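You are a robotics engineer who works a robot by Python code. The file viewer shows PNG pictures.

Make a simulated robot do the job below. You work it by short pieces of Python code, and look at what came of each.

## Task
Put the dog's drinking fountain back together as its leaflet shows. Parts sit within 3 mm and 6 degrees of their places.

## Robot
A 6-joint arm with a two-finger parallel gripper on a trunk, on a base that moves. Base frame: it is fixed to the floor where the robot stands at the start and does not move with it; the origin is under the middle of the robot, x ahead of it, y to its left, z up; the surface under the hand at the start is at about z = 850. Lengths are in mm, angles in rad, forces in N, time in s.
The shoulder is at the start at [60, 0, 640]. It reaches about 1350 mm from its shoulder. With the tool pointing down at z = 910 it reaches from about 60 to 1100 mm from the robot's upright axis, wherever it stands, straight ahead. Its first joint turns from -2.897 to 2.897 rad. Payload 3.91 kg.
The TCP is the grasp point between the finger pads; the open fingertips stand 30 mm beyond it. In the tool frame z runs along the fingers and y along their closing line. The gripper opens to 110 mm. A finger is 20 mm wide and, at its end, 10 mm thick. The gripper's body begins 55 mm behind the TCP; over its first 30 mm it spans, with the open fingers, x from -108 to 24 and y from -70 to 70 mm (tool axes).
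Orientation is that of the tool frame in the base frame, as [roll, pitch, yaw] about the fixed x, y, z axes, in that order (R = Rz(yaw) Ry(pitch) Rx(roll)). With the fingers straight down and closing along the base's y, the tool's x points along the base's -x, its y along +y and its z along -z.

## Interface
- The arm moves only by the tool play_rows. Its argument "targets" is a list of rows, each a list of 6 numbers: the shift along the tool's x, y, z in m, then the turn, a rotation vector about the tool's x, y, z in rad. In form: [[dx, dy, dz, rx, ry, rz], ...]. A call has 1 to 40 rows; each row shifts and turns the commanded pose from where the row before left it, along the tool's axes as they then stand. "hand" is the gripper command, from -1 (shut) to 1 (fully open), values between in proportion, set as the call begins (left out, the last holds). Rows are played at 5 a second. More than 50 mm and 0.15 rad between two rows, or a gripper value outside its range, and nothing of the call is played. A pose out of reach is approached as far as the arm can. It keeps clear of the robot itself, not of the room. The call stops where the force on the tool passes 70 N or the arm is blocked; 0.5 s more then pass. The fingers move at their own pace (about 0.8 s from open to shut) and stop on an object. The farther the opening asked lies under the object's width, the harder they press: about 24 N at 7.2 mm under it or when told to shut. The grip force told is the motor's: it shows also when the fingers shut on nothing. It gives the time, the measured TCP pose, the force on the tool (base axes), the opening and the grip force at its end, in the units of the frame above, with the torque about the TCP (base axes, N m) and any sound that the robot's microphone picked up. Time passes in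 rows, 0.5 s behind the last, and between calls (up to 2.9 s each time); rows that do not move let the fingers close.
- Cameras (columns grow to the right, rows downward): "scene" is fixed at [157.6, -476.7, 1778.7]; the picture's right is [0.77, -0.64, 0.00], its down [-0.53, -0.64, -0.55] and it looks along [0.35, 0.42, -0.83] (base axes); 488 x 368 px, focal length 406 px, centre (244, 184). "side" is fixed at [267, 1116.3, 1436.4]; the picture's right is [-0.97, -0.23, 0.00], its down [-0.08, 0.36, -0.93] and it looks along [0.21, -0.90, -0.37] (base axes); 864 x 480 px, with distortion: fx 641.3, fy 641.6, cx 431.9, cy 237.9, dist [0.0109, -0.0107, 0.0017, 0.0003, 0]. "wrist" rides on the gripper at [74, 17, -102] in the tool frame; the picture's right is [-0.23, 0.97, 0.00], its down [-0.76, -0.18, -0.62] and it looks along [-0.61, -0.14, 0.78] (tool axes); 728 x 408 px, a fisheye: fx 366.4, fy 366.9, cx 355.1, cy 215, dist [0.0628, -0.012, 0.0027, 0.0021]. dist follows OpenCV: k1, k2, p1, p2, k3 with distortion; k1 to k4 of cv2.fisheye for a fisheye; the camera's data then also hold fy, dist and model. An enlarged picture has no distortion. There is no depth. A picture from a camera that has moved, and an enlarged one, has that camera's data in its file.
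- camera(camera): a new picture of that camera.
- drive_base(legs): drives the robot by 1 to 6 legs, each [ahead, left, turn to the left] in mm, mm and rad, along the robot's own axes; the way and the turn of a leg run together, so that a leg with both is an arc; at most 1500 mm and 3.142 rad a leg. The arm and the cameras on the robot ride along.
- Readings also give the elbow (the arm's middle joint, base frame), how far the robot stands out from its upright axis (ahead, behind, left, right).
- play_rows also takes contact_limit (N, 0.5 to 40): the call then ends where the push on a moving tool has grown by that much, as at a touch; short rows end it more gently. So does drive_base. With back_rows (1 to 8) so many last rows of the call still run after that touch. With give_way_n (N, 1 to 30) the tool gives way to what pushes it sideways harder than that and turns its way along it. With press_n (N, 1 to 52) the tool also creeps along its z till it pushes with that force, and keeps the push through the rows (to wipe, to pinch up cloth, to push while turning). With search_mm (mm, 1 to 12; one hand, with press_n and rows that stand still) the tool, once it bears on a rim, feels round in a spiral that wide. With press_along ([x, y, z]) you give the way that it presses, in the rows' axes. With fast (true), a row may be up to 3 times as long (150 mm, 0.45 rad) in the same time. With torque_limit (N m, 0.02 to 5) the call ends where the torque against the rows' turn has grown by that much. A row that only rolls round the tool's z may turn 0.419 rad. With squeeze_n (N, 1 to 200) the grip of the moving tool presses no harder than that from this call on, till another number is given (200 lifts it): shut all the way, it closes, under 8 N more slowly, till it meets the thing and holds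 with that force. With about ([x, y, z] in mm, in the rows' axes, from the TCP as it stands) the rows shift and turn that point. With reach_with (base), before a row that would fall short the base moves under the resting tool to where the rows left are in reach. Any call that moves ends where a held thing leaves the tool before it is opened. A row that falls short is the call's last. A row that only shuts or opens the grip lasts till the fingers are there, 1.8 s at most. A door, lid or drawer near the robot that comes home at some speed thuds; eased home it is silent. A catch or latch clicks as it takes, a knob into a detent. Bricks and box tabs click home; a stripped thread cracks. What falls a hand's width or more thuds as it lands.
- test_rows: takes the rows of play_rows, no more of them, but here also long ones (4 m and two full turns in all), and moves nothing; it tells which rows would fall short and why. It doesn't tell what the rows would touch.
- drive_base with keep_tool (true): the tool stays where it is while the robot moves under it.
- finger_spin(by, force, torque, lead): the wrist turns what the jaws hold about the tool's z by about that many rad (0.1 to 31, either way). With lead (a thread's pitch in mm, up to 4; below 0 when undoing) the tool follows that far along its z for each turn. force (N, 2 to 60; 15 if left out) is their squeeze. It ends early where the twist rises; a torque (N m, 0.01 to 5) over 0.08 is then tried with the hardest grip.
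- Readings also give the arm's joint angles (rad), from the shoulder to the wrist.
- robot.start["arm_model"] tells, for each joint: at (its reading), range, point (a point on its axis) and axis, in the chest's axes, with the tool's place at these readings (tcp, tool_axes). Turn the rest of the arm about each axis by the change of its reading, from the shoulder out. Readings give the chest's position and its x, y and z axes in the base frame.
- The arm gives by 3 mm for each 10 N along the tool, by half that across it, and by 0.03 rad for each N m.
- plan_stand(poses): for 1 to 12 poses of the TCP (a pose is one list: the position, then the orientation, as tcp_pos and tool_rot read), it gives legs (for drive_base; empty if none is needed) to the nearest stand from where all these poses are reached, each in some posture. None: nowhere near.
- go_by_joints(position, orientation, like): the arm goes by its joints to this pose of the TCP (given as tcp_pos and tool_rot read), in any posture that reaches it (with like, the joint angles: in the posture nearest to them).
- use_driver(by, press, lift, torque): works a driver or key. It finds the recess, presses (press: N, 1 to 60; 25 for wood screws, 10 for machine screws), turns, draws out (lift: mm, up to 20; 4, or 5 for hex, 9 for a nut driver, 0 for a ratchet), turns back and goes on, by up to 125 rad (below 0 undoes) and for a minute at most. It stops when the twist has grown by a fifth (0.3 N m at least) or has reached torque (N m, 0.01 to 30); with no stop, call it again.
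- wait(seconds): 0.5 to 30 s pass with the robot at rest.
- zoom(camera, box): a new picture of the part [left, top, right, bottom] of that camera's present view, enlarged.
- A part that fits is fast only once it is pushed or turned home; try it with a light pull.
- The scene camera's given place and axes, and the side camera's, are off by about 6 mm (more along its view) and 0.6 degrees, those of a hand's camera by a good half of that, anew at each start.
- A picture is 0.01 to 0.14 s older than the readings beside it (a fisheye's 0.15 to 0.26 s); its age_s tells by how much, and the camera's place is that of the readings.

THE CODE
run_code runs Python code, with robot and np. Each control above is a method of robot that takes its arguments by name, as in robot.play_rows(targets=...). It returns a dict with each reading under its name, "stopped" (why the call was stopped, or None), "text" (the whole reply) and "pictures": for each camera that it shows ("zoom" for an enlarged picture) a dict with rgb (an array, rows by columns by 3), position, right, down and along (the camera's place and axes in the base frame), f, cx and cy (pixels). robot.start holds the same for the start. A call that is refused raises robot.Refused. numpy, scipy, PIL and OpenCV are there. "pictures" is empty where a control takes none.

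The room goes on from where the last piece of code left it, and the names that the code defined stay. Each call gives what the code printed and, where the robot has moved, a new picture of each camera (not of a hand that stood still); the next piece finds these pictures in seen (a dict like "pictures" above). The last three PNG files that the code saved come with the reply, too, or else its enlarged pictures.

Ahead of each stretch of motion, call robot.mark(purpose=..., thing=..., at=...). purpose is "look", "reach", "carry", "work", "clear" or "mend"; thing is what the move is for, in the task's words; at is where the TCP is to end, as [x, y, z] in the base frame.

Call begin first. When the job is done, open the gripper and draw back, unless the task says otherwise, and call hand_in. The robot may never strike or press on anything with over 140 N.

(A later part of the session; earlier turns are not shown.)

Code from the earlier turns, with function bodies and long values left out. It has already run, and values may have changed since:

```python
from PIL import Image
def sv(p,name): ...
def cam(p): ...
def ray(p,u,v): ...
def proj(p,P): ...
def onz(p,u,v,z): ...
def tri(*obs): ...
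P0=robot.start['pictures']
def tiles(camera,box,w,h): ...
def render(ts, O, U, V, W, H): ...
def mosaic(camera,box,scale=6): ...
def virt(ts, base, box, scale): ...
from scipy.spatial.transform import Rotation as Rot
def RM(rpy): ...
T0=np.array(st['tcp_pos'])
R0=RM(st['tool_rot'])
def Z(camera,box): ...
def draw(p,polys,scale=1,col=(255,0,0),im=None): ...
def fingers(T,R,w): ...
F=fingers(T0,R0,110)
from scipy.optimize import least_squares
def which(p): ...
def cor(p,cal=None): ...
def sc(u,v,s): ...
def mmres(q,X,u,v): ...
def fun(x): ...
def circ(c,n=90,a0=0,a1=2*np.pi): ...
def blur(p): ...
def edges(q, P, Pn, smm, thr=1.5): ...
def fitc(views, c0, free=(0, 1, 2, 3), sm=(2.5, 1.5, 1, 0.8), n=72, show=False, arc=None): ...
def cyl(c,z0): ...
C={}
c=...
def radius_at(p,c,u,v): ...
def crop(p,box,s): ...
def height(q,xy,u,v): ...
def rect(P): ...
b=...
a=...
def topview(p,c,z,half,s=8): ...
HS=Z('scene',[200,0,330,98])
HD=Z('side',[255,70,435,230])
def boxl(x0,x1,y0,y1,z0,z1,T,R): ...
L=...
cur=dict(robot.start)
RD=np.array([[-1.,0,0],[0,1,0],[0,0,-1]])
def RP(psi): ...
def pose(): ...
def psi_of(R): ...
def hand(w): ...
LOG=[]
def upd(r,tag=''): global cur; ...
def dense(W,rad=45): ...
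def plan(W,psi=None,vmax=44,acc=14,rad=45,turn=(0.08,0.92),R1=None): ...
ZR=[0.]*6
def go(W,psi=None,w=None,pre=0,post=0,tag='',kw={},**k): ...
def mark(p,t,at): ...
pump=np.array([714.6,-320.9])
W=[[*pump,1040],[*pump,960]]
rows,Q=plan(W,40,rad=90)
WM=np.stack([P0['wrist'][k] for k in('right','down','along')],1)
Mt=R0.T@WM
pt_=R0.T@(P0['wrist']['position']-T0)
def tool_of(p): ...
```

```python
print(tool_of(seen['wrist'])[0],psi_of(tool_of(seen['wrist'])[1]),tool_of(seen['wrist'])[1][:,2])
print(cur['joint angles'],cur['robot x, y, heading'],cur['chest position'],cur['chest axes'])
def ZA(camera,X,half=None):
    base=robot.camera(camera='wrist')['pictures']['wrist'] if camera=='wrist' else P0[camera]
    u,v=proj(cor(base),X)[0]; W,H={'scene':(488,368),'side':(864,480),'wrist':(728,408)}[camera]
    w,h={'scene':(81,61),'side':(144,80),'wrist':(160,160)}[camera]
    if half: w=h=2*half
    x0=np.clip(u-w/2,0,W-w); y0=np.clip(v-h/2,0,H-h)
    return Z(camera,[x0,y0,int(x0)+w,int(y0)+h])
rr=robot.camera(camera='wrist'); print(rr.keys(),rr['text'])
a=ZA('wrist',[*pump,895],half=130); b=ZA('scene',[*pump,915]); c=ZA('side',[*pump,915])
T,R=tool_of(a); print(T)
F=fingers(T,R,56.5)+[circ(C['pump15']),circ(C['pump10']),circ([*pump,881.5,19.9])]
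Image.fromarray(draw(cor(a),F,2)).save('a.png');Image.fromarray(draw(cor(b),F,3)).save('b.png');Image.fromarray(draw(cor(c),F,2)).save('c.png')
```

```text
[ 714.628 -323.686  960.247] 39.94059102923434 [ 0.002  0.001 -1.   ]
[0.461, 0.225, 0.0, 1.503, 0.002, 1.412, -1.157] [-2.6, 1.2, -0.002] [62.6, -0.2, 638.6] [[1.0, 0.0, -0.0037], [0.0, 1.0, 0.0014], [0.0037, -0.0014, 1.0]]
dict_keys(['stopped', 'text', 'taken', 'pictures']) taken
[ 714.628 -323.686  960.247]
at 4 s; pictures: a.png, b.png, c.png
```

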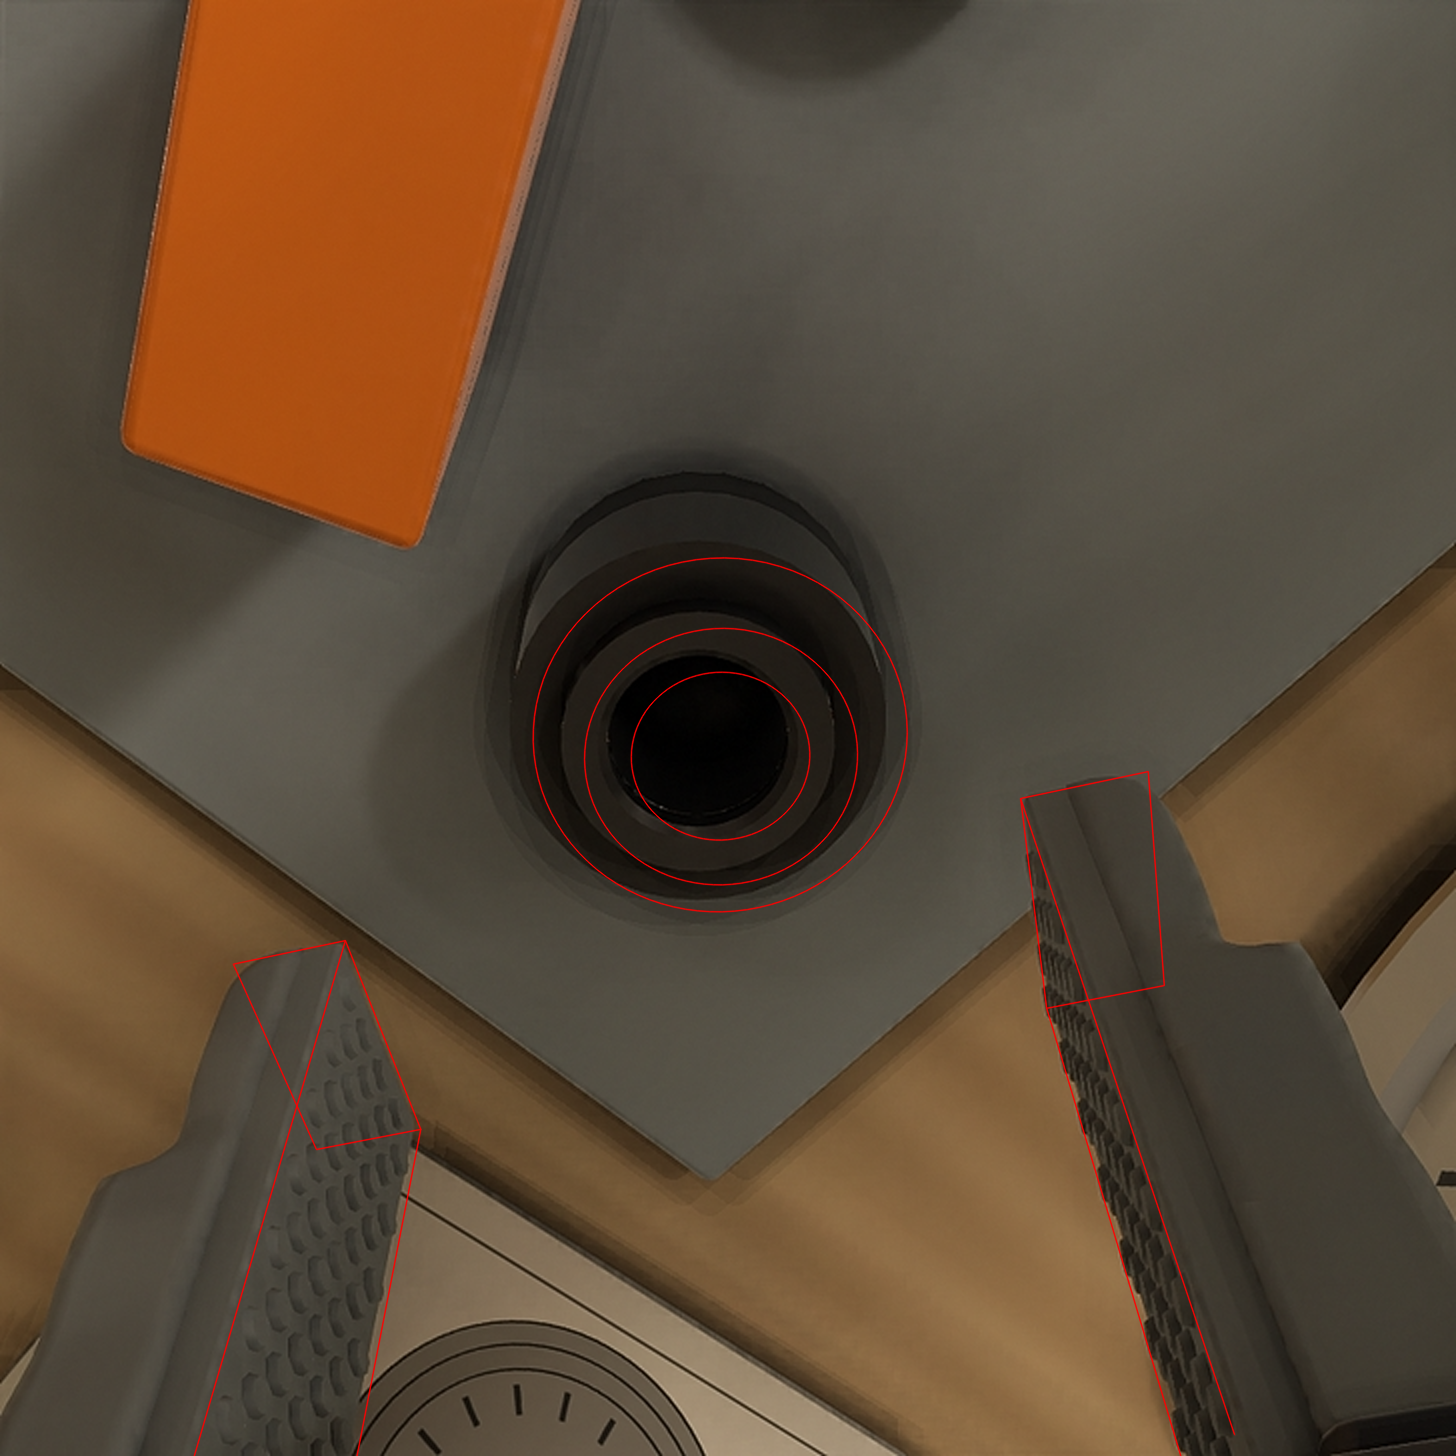

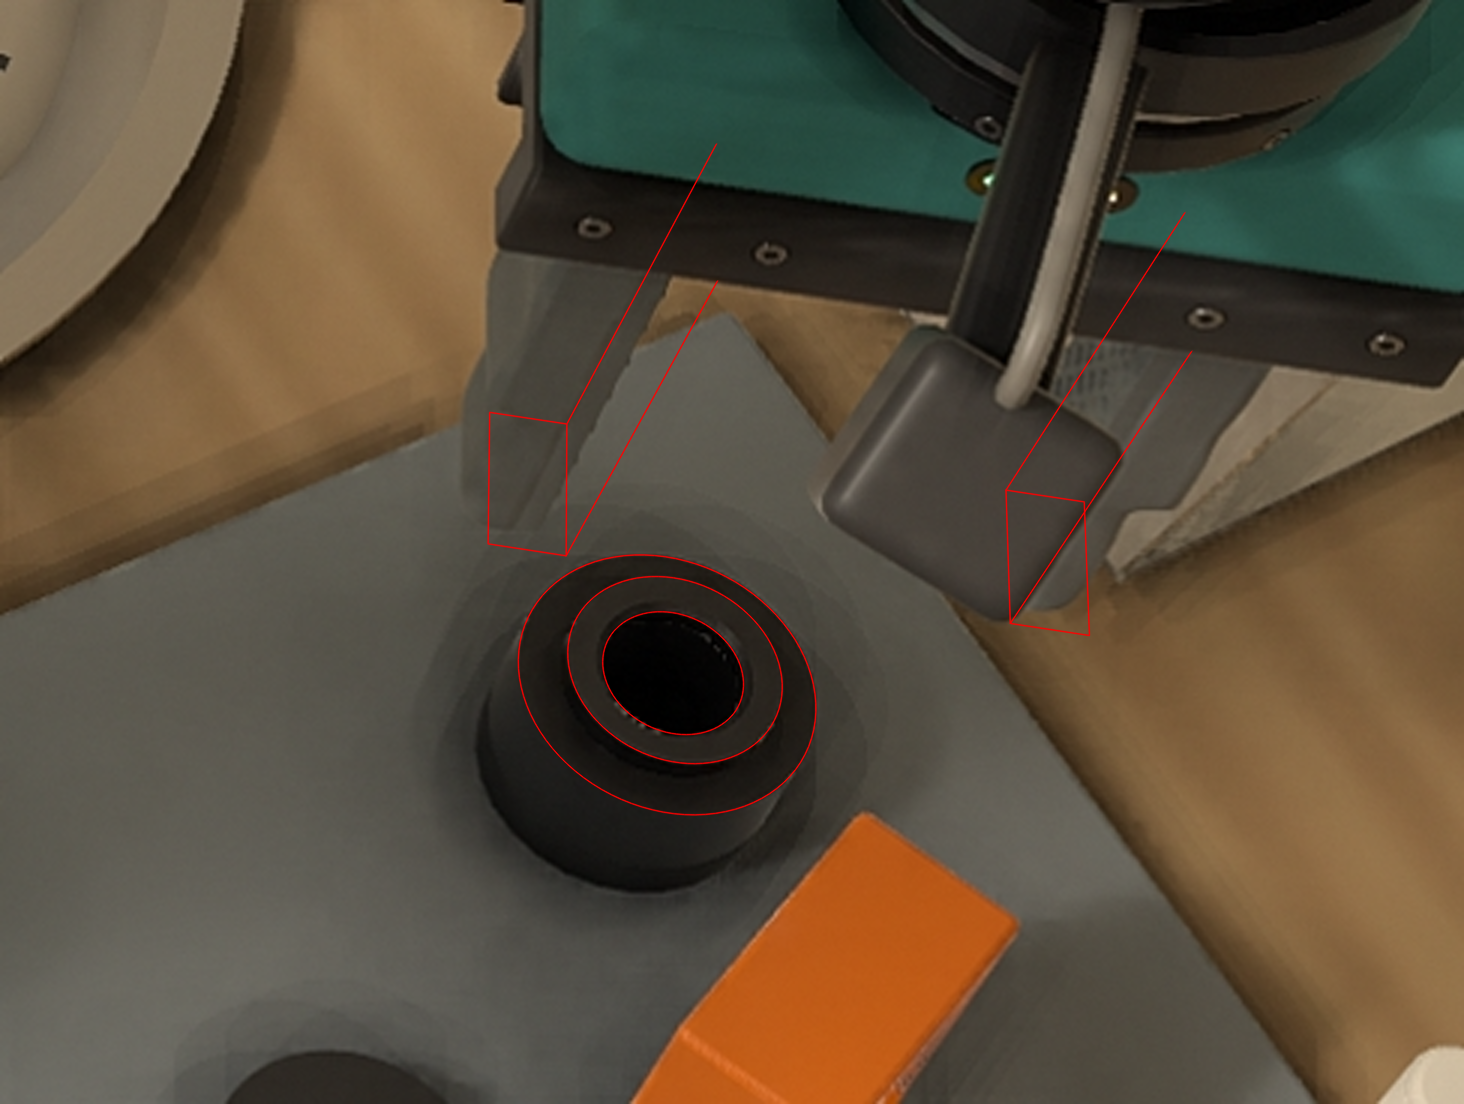

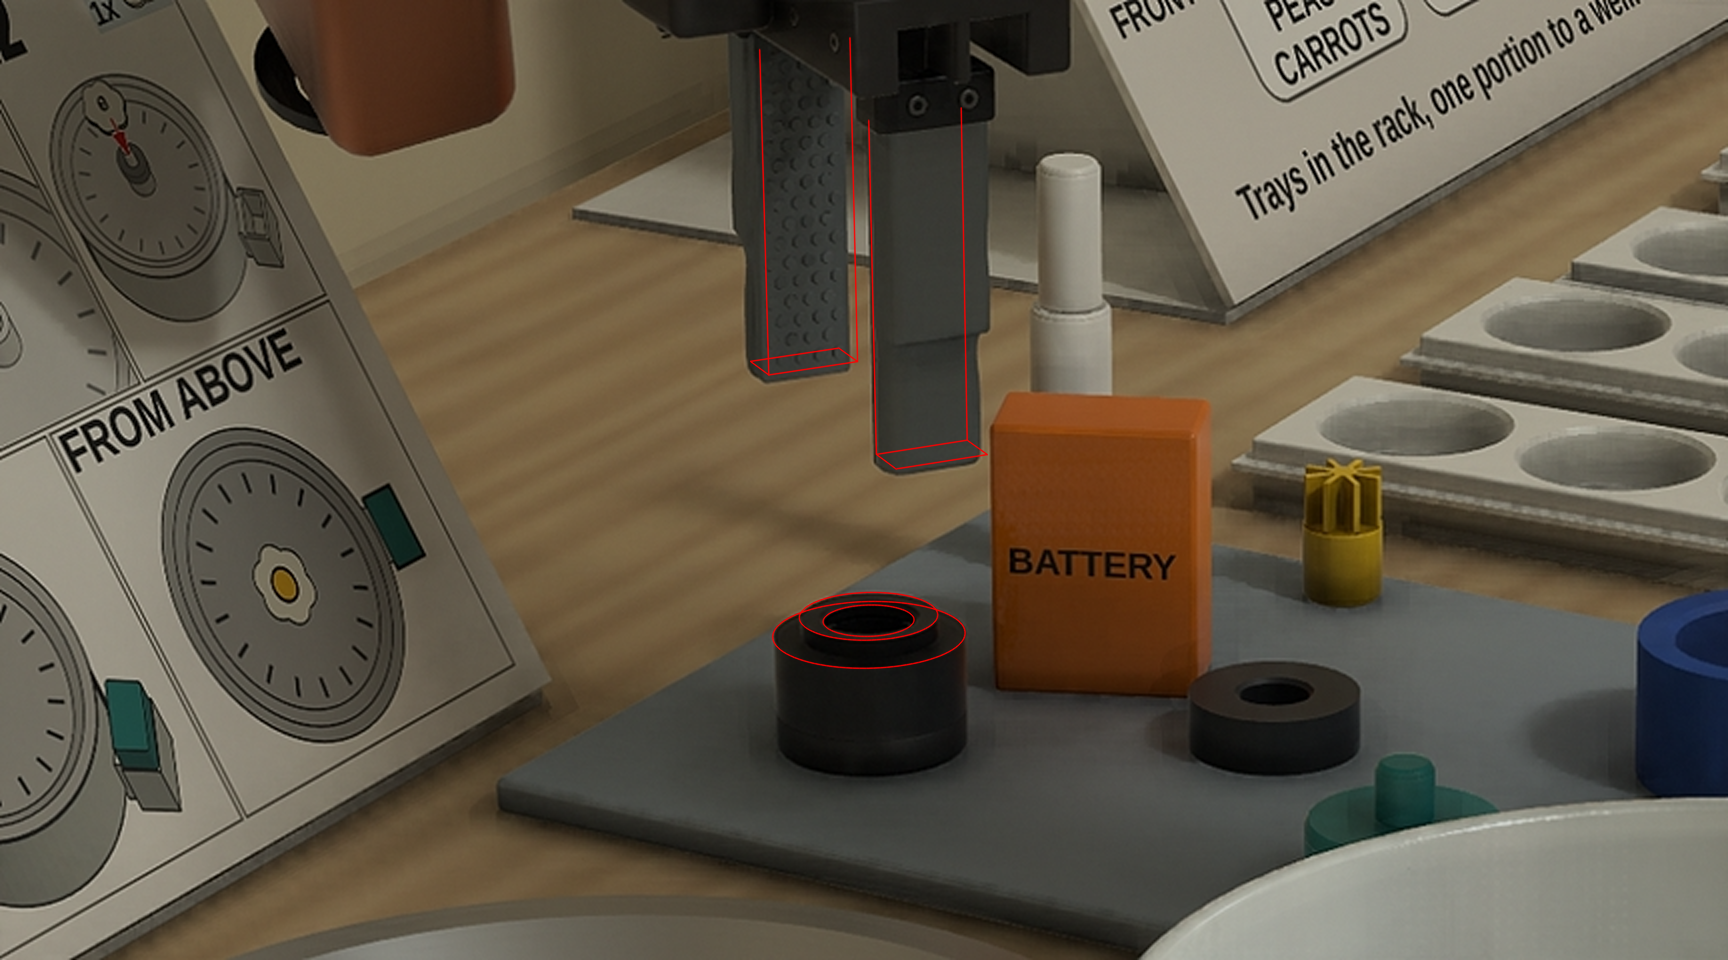

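```python
def wz(P,pad=1.25,minhalf=45):
    # wrist zoom covering 3D points P
    base=robot.camera(camera='wrist')['pictures']['wrist']
    uv=proj(cor(base),P); lo=uv.min(0); hi=uv.max(0); c=(lo+hi)/2; h=max(minhalf,(hi-lo).max()/2*pad+8)
    if not(0<c[0]<728 and 0<c[1]<408): return None
    b=[max(0,c[0]-h),max(0,c[1]-h),min(728,c[0]+h),min(408,c[1]+h)]
    return Z('wrist',b)
def moved(q,T,d):
    Rr=Rot.from_rotvec(d[3:]).as_matrix(); o=dict(q)
    o['position']=T+d[:3]+Rr@(q['position']-T)
    for k in('right','down','along'): o[k]=Rr@q[k]
    return o
def fitpose(items,d0=(0,0,0),sm=(3,2,1.2,.8),n=72,srot=0.0015,sz=1.5,verbose=True):
    # items: (wrist picture, circle)
    T,R=tool_of(items[0][0]); d=np.r_[np.array(d0,float),0,0,0]; Q=[cor(p) for p,c in items]
    for s_ in sm:
        E=[edges(moved(q,T,d),circ(c,n),circ(c,n,.01,2*np.pi+.01),s_) for q,(p,c) in zip(Q,items)]
        def parts(x): return [(((proj(moved(q,T,x),circ(c,n))-e)*nn).sum(1)/ppm)[ok] for q,(p,c),(e,nn,ok,ppm) in zip(Q,items,E)]
        fs=max(.15,s_/6)
        def f(x):
            r=np.concatenate(parts(x)); r=np.sign(r)*fs*np.sqrt(np.log1p((r/fs)**2))
            return np.r_[r/1.0,x[3:]/srot,(x[2]-d0[2])/sz]
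        d=least_squares(f,d,x_scale=[1,1,1,.003,.003,.003]).x
    if verbose: print('d',d[:3].round(2),(d[3:]*1000).round(1),'true T',(T+d[:3]).round(2),[(round(float(np.median(np.abs(r))),2),int((np.abs(r)<.3).sum())) for r in parts(d) if len(r)])
    return T+d[:3],Rot.from_rotvec(d[3:]).as_matrix()@R,d
C['pumpb']=np.array([*pump,881.5,19.9])
l=wz(circ(C['lid15'])); a=wz(circ(C['pumpb']))
it=[(a,C['pump15']),(a,C['pumpb']),(l,C['lid15']),(l,C['lid10'])]
Tt,Rt,d=fitpose(it,d0=(0,3,0)); fitpose(it[:2],d0=(0,3,0))
T,R=tool_of(a)
F=fingers(Tt,Rt,56.5)+[circ(c) for p,c in it]
Image.fromarray(np.hstack([draw(moved(cor(a),T,d),F),draw(moved(cor(l),T,d),F)])).save('a.png');Image.fromarray(draw(cor(b),F,3)).save('b.png');Image.fromarray(draw(cor(c),F,2)).save('c.png')
```

```text
d [ 0.42  2.85 -0.11] [ 0.2  0.  -0.6] true T [ 715.05 -320.84  960.13] [(0.05, 67), (0.05, 69), (0.05, 54), (0.05, 72)]
d [ 0.39  2.86 -0.09] [-0.  0. -0.] true T [ 715.02 -320.83  960.15] [(0.05, 66), (0.04, 69)]
at 4 s; pictures: a.png, b.png, c.png
```

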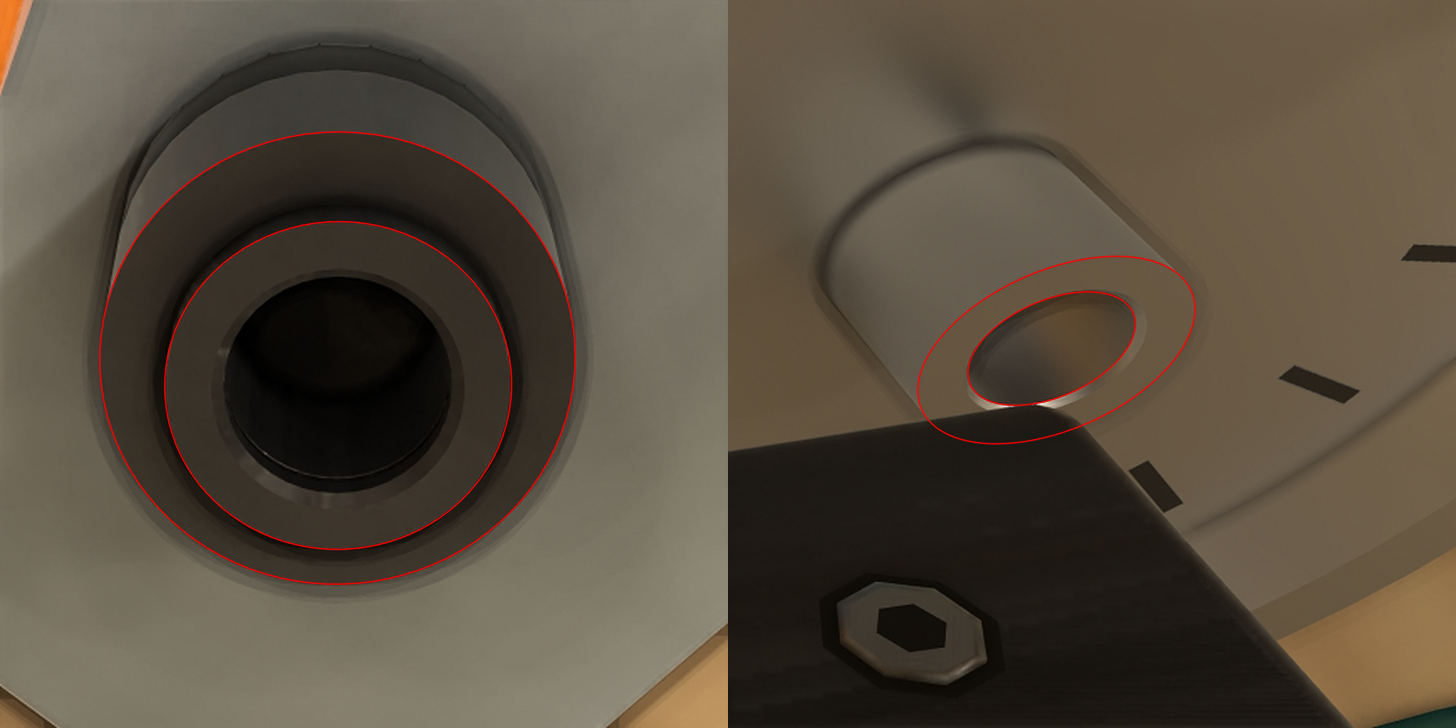

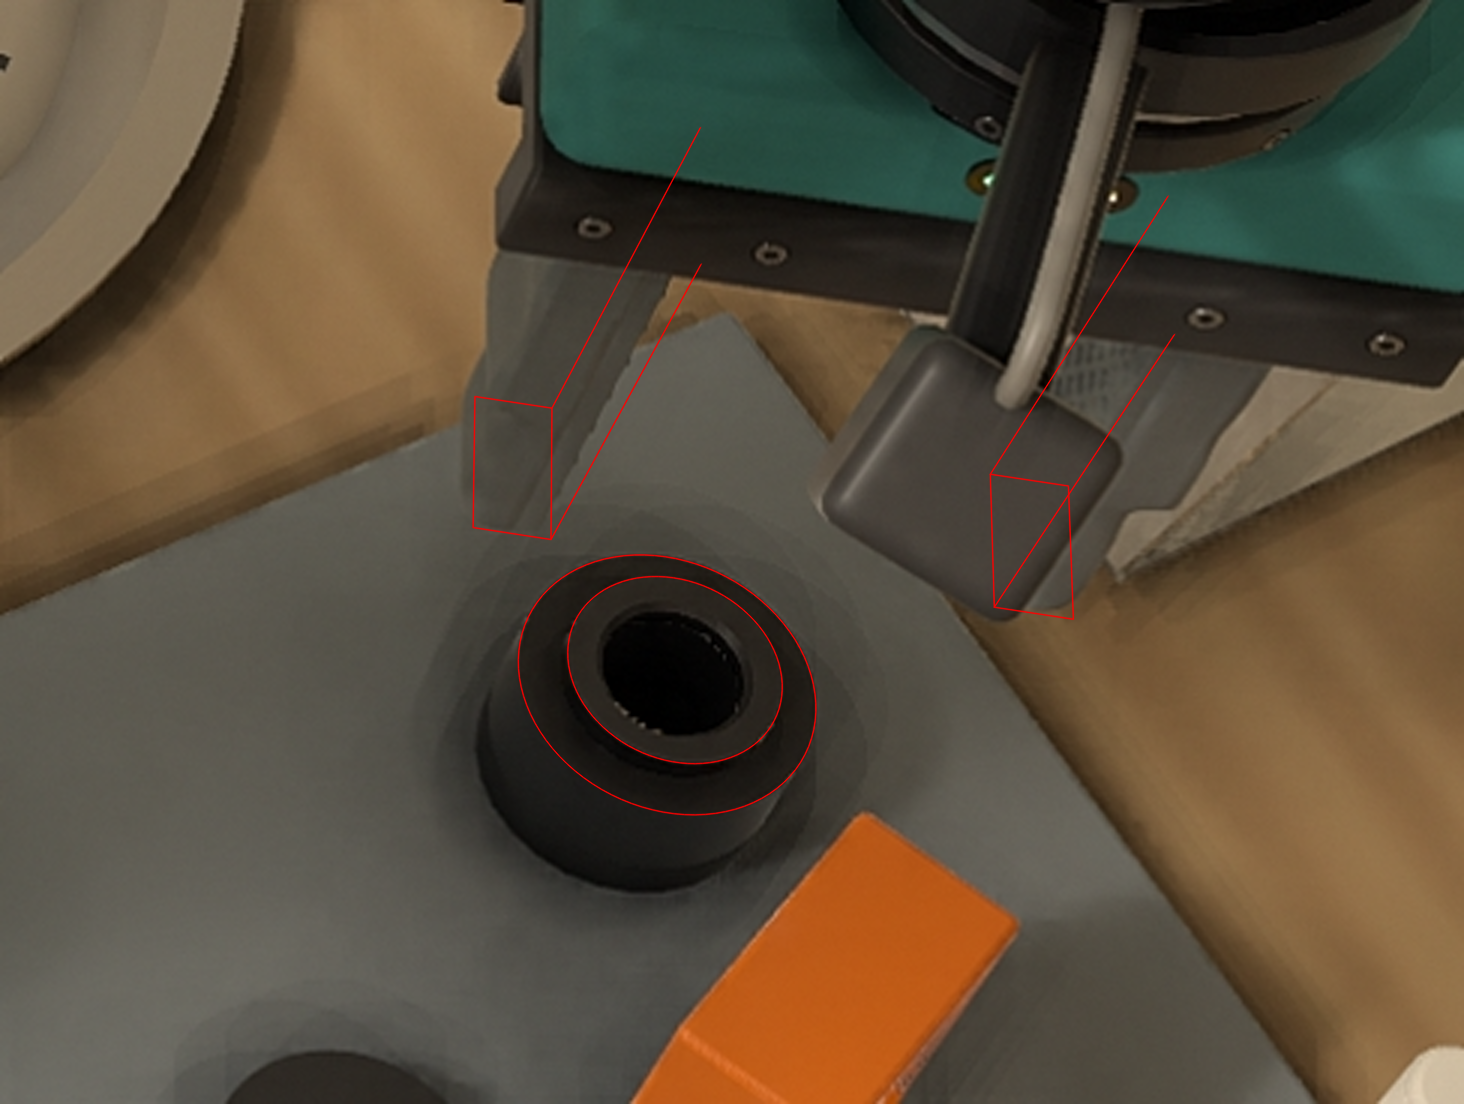

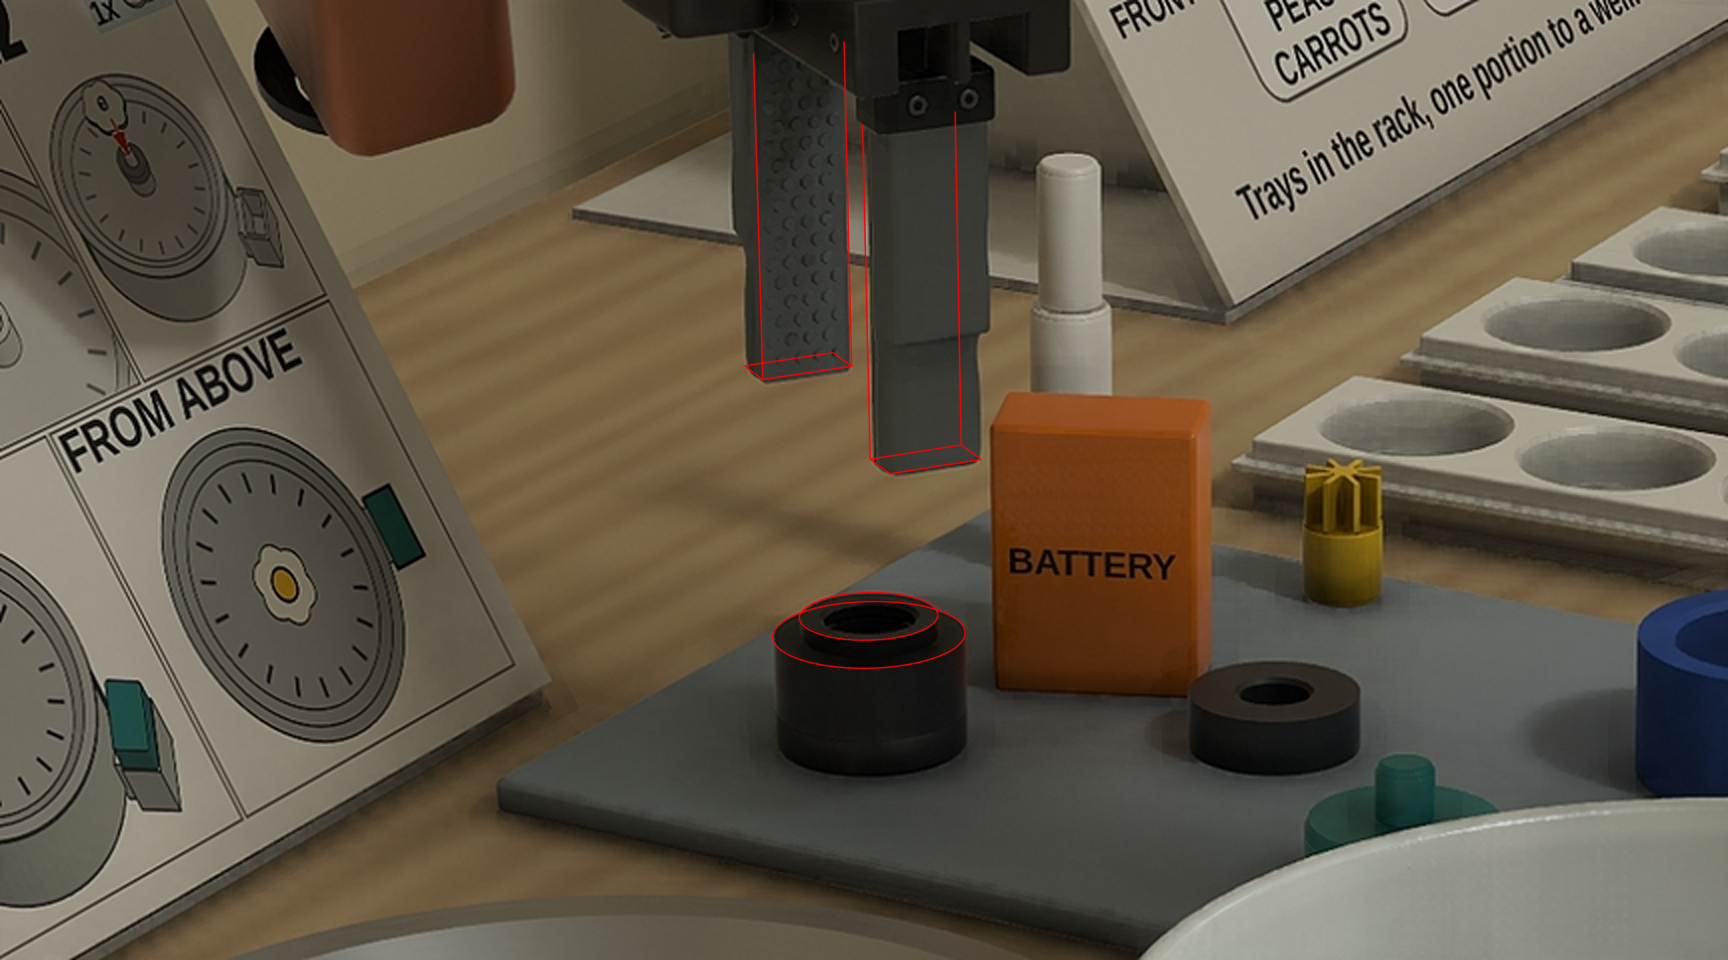

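```python
EST={'T':np.array([715.0,-320.4,960.1]),'R':RP(40)}
EST['off']=EST['T']-np.array(cur['tcp_pos'])
def rdg(): return np.array(cur['tcp_pos'],float),RM(cur['tool_rot'])
def pose(): return EST['T'].copy(),EST['R'].copy()
def setT(T): EST['T']=np.array(T,float); EST['off']=EST['T']-rdg()[0]
def upd(r,tag=''):
    global cur
    cur=r; T,R=rdg(); LOG.append((tag,{k:v for k,v in r.items() if k!='pictures'}))
    extra=[l for l in r['text'].split('\n') if not any(l.startswith(k) for k in('time','tcp_pos','tool_rot','ft_force','moment','gripper_','joint','elbow','robot x','stands out','chest'))]
    print(tag,'t',r['time'],'rd',T,'psi %.1f'%psi_of(R),'tilt',R[:2,2].round(4),'F',r['ft_force'],'M',r['moment'],'w',r['gripper_width'],'gf',r['gripper_force'],'STOP:',r['stopped'],extra)
    return r
def go(W,psi=None,w=None,pre=0,post=0,tag='',kw={},**k):
    rows,Q=plan(W,psi,**k); rows=[ZR]*pre+rows+[ZR]*post
    a=dict(kw)
    if w is not None: a['hand']=hand(w)
    r=upd(robot.play_rows(targets=rows,**a),tag)
    if r['stopped'] is None:
        EST['T']=np.array(W[-1],float)
        if psi is not None: EST['R']=RP(psi)
        if k.get('R1') is not None: EST['R']=k['R1']
    else: EST['T']=rdg()[0]+EST['off']
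    print('   est',EST['T'].round(2),'est-rd',(EST['T']-rdg()[0]).round(2))
    return r
def grip(w=0,n=1,**kw): return upd(robot.play_rows(targets=[ZR]*n,hand=hand(w),**kw),'grip')
go([[*pump,898.2]],acc=10)
grip(0)
a=wz(circ(C['pumpb'])); Tt,Rt,d=fitpose([(a,C['pump15']),(a,C['pumpb'])],d0=(0,3,0))
b=ZA('scene',[*pump,885]); c=ZA('side',[*pump,885])
print(fitc([b,c],C['pump15'],free=(0,1,2)))
F=fingers(Tt,Rt,cur['gripper_width'])+[circ(C['pump15']),circ(C['pumpb'])]
Image.fromarray(draw(moved(cor(a),tool_of(a)[0],d),F)).save('a.png');Image.fromarray(draw(cor(b),F,2)).save('b.png');Image.fromarray(draw(cor(c),F,1.5)).save('c.png')
```

```text
t 5.9 rd [ 712.2 -323.1  899.5] psi 39.9 tilt [0.003 0.002] F [0.3, -0.9, 0.2] M [0.02, 0.0, 0.01] w 56.5 gf 0.1 STOP: None []
   est [ 714.6 -320.9  898.2] est-rd [ 2.4  2.2 -1.3]
grip t 6.9 rd [ 713.5 -323.9  899.1] psi 39.9 tilt [-0.002  0.003] F [-0.3, 0.6, 1.6] M [0.04, -0.03, 0.0] w 38.9 gf 24.3 STOP: None ['mean force: [-0.12, -0.09, 0.45]']
d [1.39 2.68 0.94] [ 0. -0.  0.] true T [ 714.64 -320.69  900.57] [(0.08, 71), (0.03, 65)]
(array([ 713.993, -320.393,  885.549,   14.295]), (0.13, 73, 101))
at 7 s; pictures: scene, wrist, side, a.png, b.png, c.png
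```

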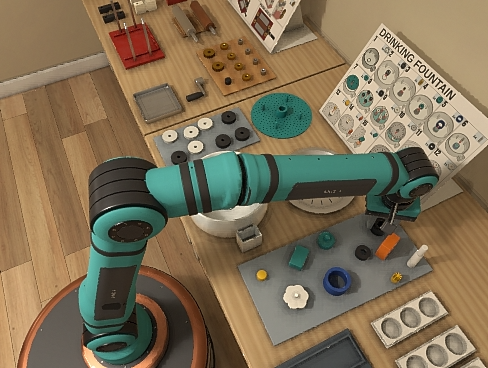

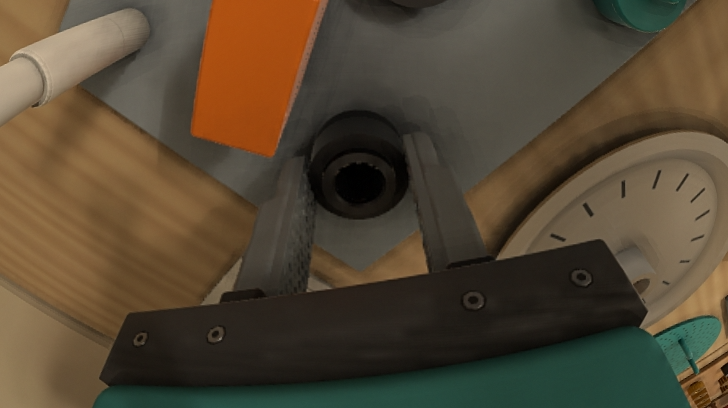

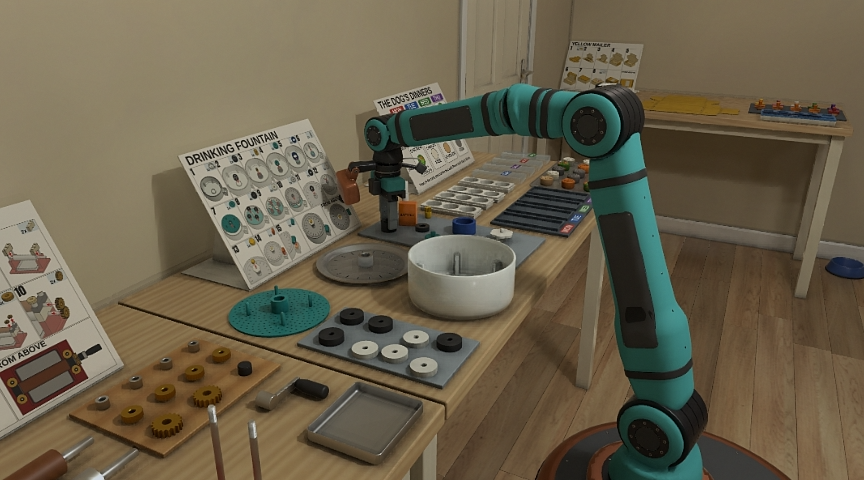

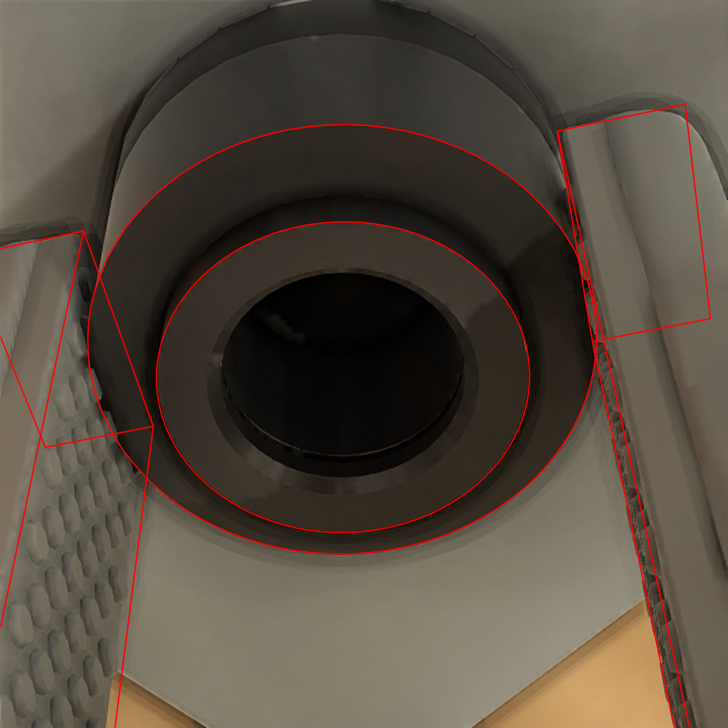

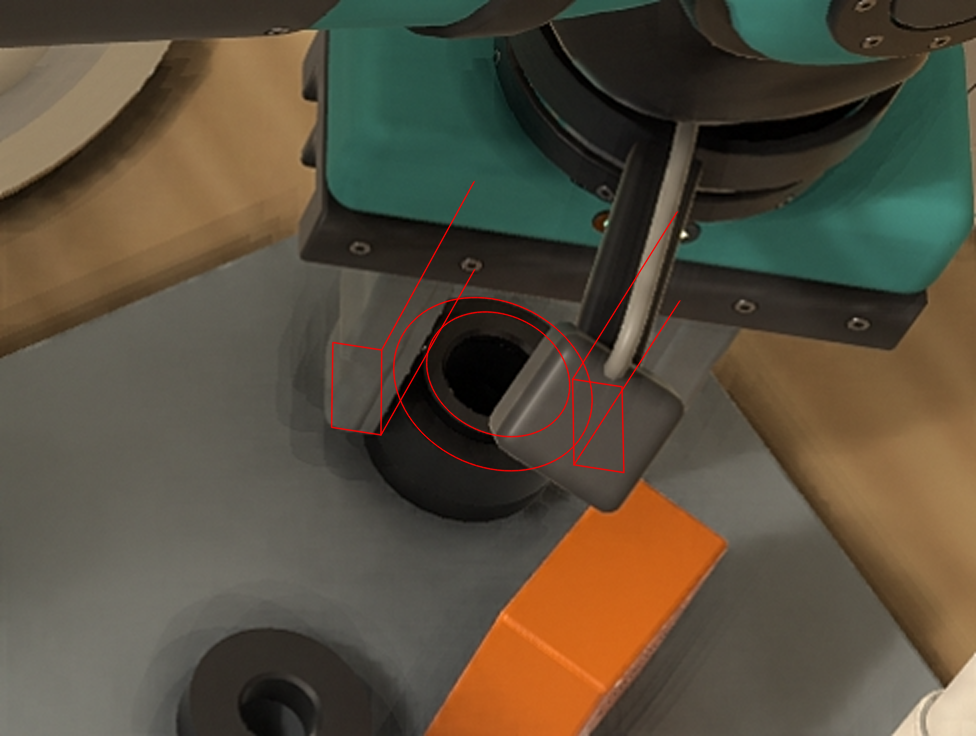

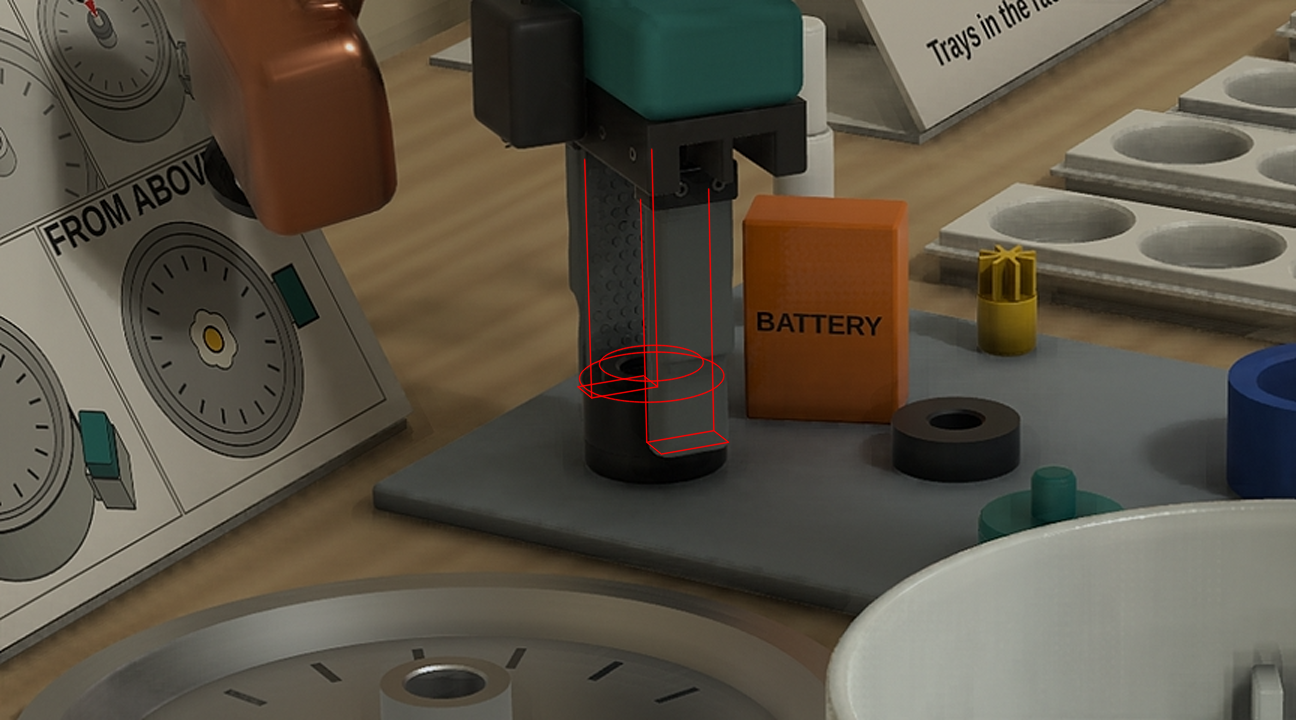

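```python
setT([714.0,-320.3,899.7])
BC=np.array([473.6,-16.6])
mark('carry','pump (step 2)',[*BC,900])
go([[714,-320.3,1015],[*BC,1020],[*BC,945]],psi=20,rad=70)
C['seat']=np.array([*BC,862.6,24.35])
a=wz(np.r_[circ(C['seat']),circ([*BC,930,20])],pad=1.1); b=ZA('scene',[*BC,890]); c=ZA('side',[*BC,950])
T,R=tool_of(a); print(T)
F=[circ(C['seat']),circ(C['rim']),circ([*BC,945-14.1,14.3])]
Image.fromarray(draw(cor(a),F,1.5)).save('a.png');Image.fromarray(draw(cor(b),F,2.5)).save('b.png')
```

```text
t 10.9 rd [472.  -18.3 944.3] psi 20.0 tilt [-0.003 -0.001] F [-0.7, 0.0, -1.2] M [0.01, -0.02, -0.02] w 38.9 gf 24.2 STOP: None []
   est [473.6 -16.6 945. ] est-rd [1.6 1.7 0.7]
[471.47  -17.261 945.221]
at 11 s; pictures: scene, wrist, side, a.png, b.png
```

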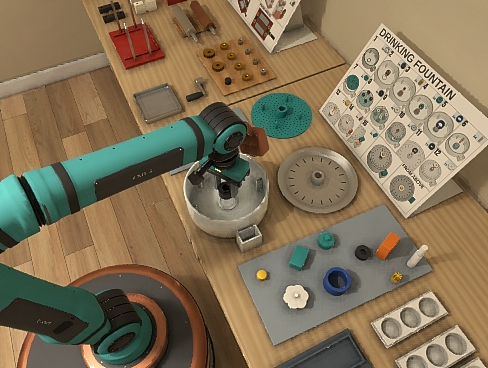

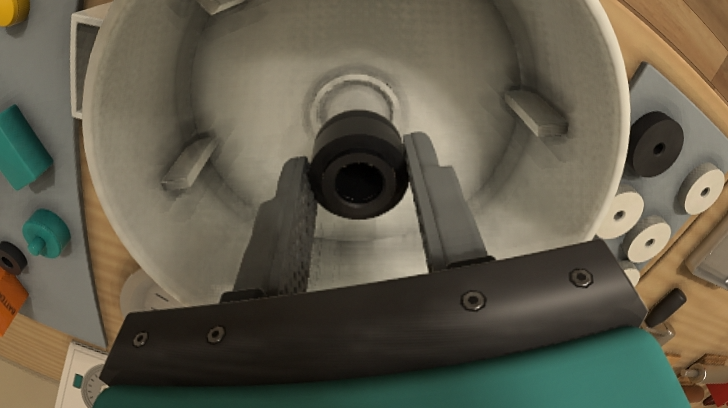

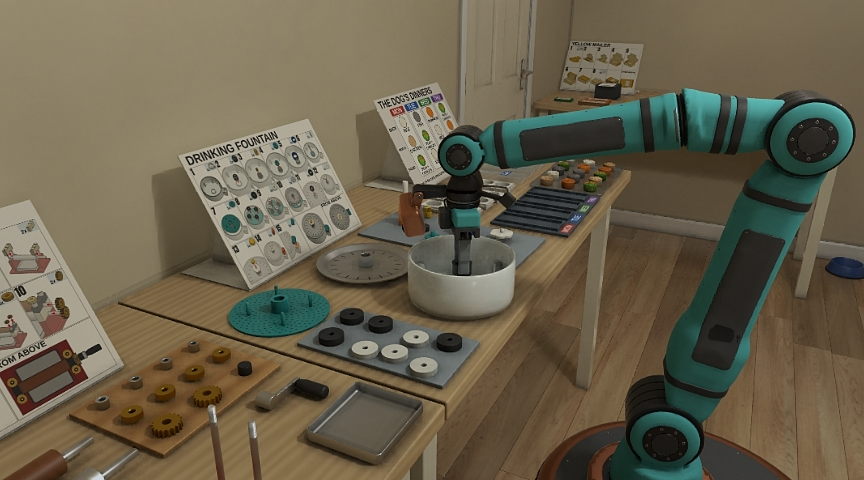

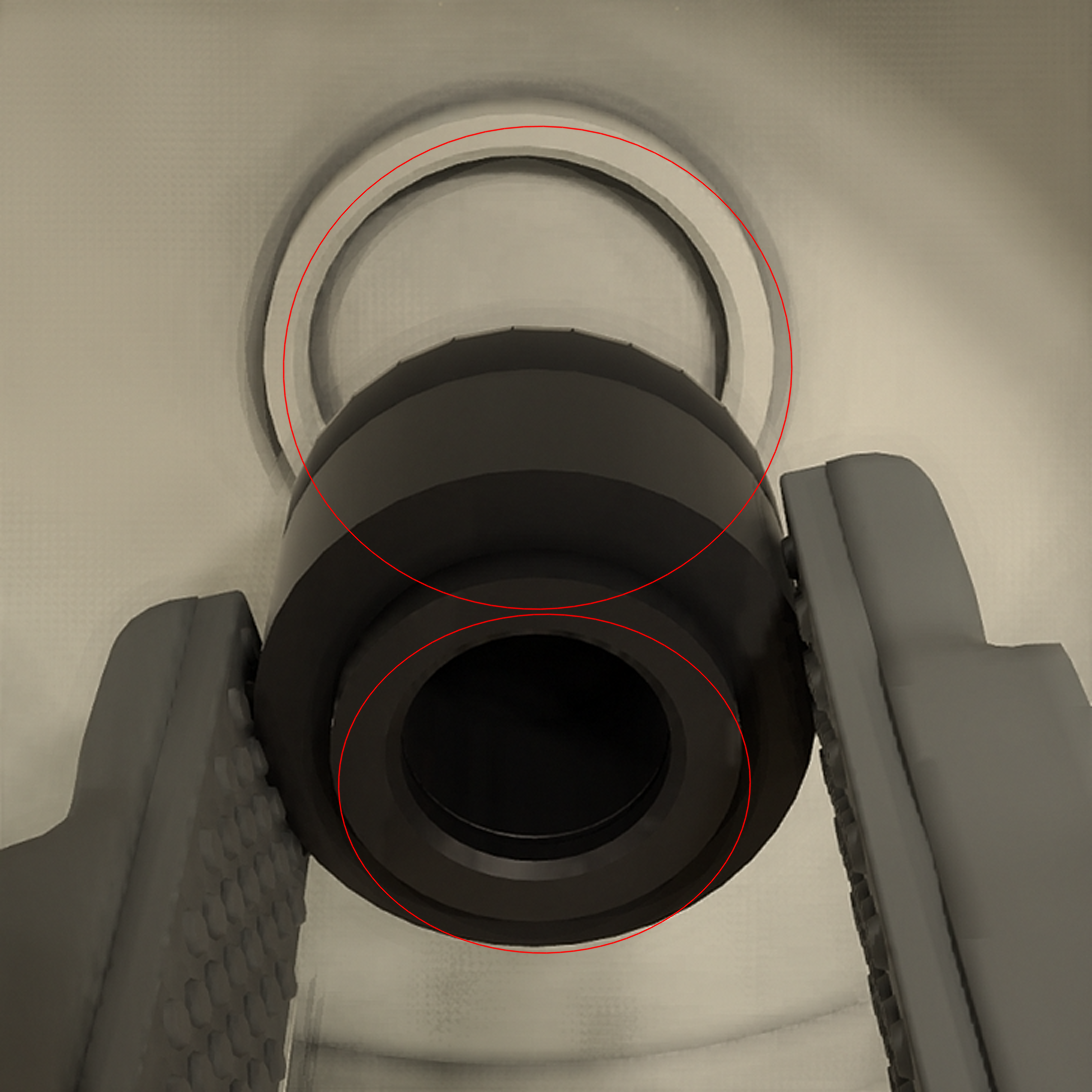

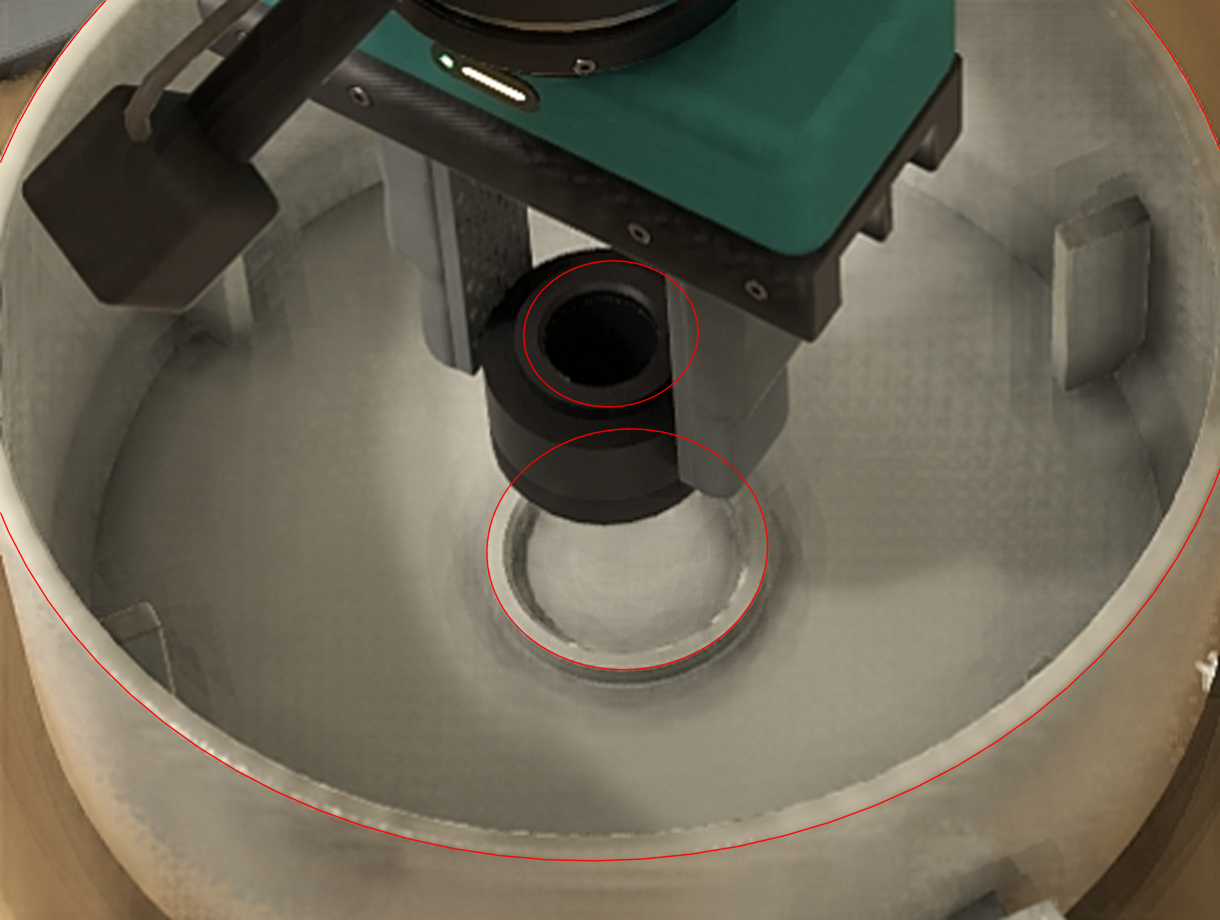

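```python
k4=wz(circ(C['K4'])); w4=wz(circ(C['W4']))
Tt,Rt,d=fitpose([(a,C['seat']),(k4,C['K4']),(w4,C['W4'])],d0=(.5,1.5,0))
Tt,Rt,d=fitpose([(a,C['seat'])],d0=(.5,1.5,0))
def held(a,r,dz,xy=(0,0),fixz=False,sm=(2,1,.6),arc=None):
    # circle of radius r, dz below the TCP: returns centre in the tool frame
    T,R=tool_of(a); c=T+R@[xy[0],xy[1],dz]
    v=a if arc is None else (a,*arc)
    c,e=fitc([v],[*c,r],free=(0,1) if fixz else (0,1,2),sm=sm); return R.T@(c[:3]-T),e
print(held(a,14.3,14.5),held(a,19.9,18.5))
print('scene pump',fitc([b],[472.6,-15.5,931,14.3],free=(0,1),sm=(1.5,1,.6)),fitc([(b,2.9,4.6)],[472.6,-15.5,902.5,19.7],free=(0,1),sm=(1.5,1,.6)))
s1=fitc([(b,2.6,5.6)],C['seat'],free=(0,1),sm=(1,.6)); print(s1)
T,R=tool_of(a)
print(fitc([(a,2.0,4.9)],[*(BC-d[:2]),862,20.2],free=(0,1,3),sm=(1,.6)), BC-d[:2])
```

```text
d [ 1.72  2.02 -0.02] [-0.1  0.2  0.1] true T [473.19 -15.24 945.21] [(0.18, 48), (0.04, 63), (0.23, 47)]
d [1.78 2.   0.1 ] [0. 0. 0.] true T [473.25 -15.26 945.32] [(0.17, 39)]
(array([-0.184, -0.235, 15.63 ]), (0.02, 69, 72)) (array([ 0.028, -0.219, 19.277]), (0.03, 65, 72))
scene pump (array([472.246, -15.798, 931.   ,  14.3  ]), (0.08, 54, 69)) (array([472.404, -15.434, 902.5  ,  19.7  ]), (0.02, 72, 72))
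(array([473.518, -16.653, 862.6  ,  24.35 ]), (0.02, 72, 72))
(array([472.405, -18.544, 862.   ,  20.203]), (0.02, 72, 72)) [471.824 -18.603]
at 11 s; pictures: 090_zoom.png, 092_zoom.png
```

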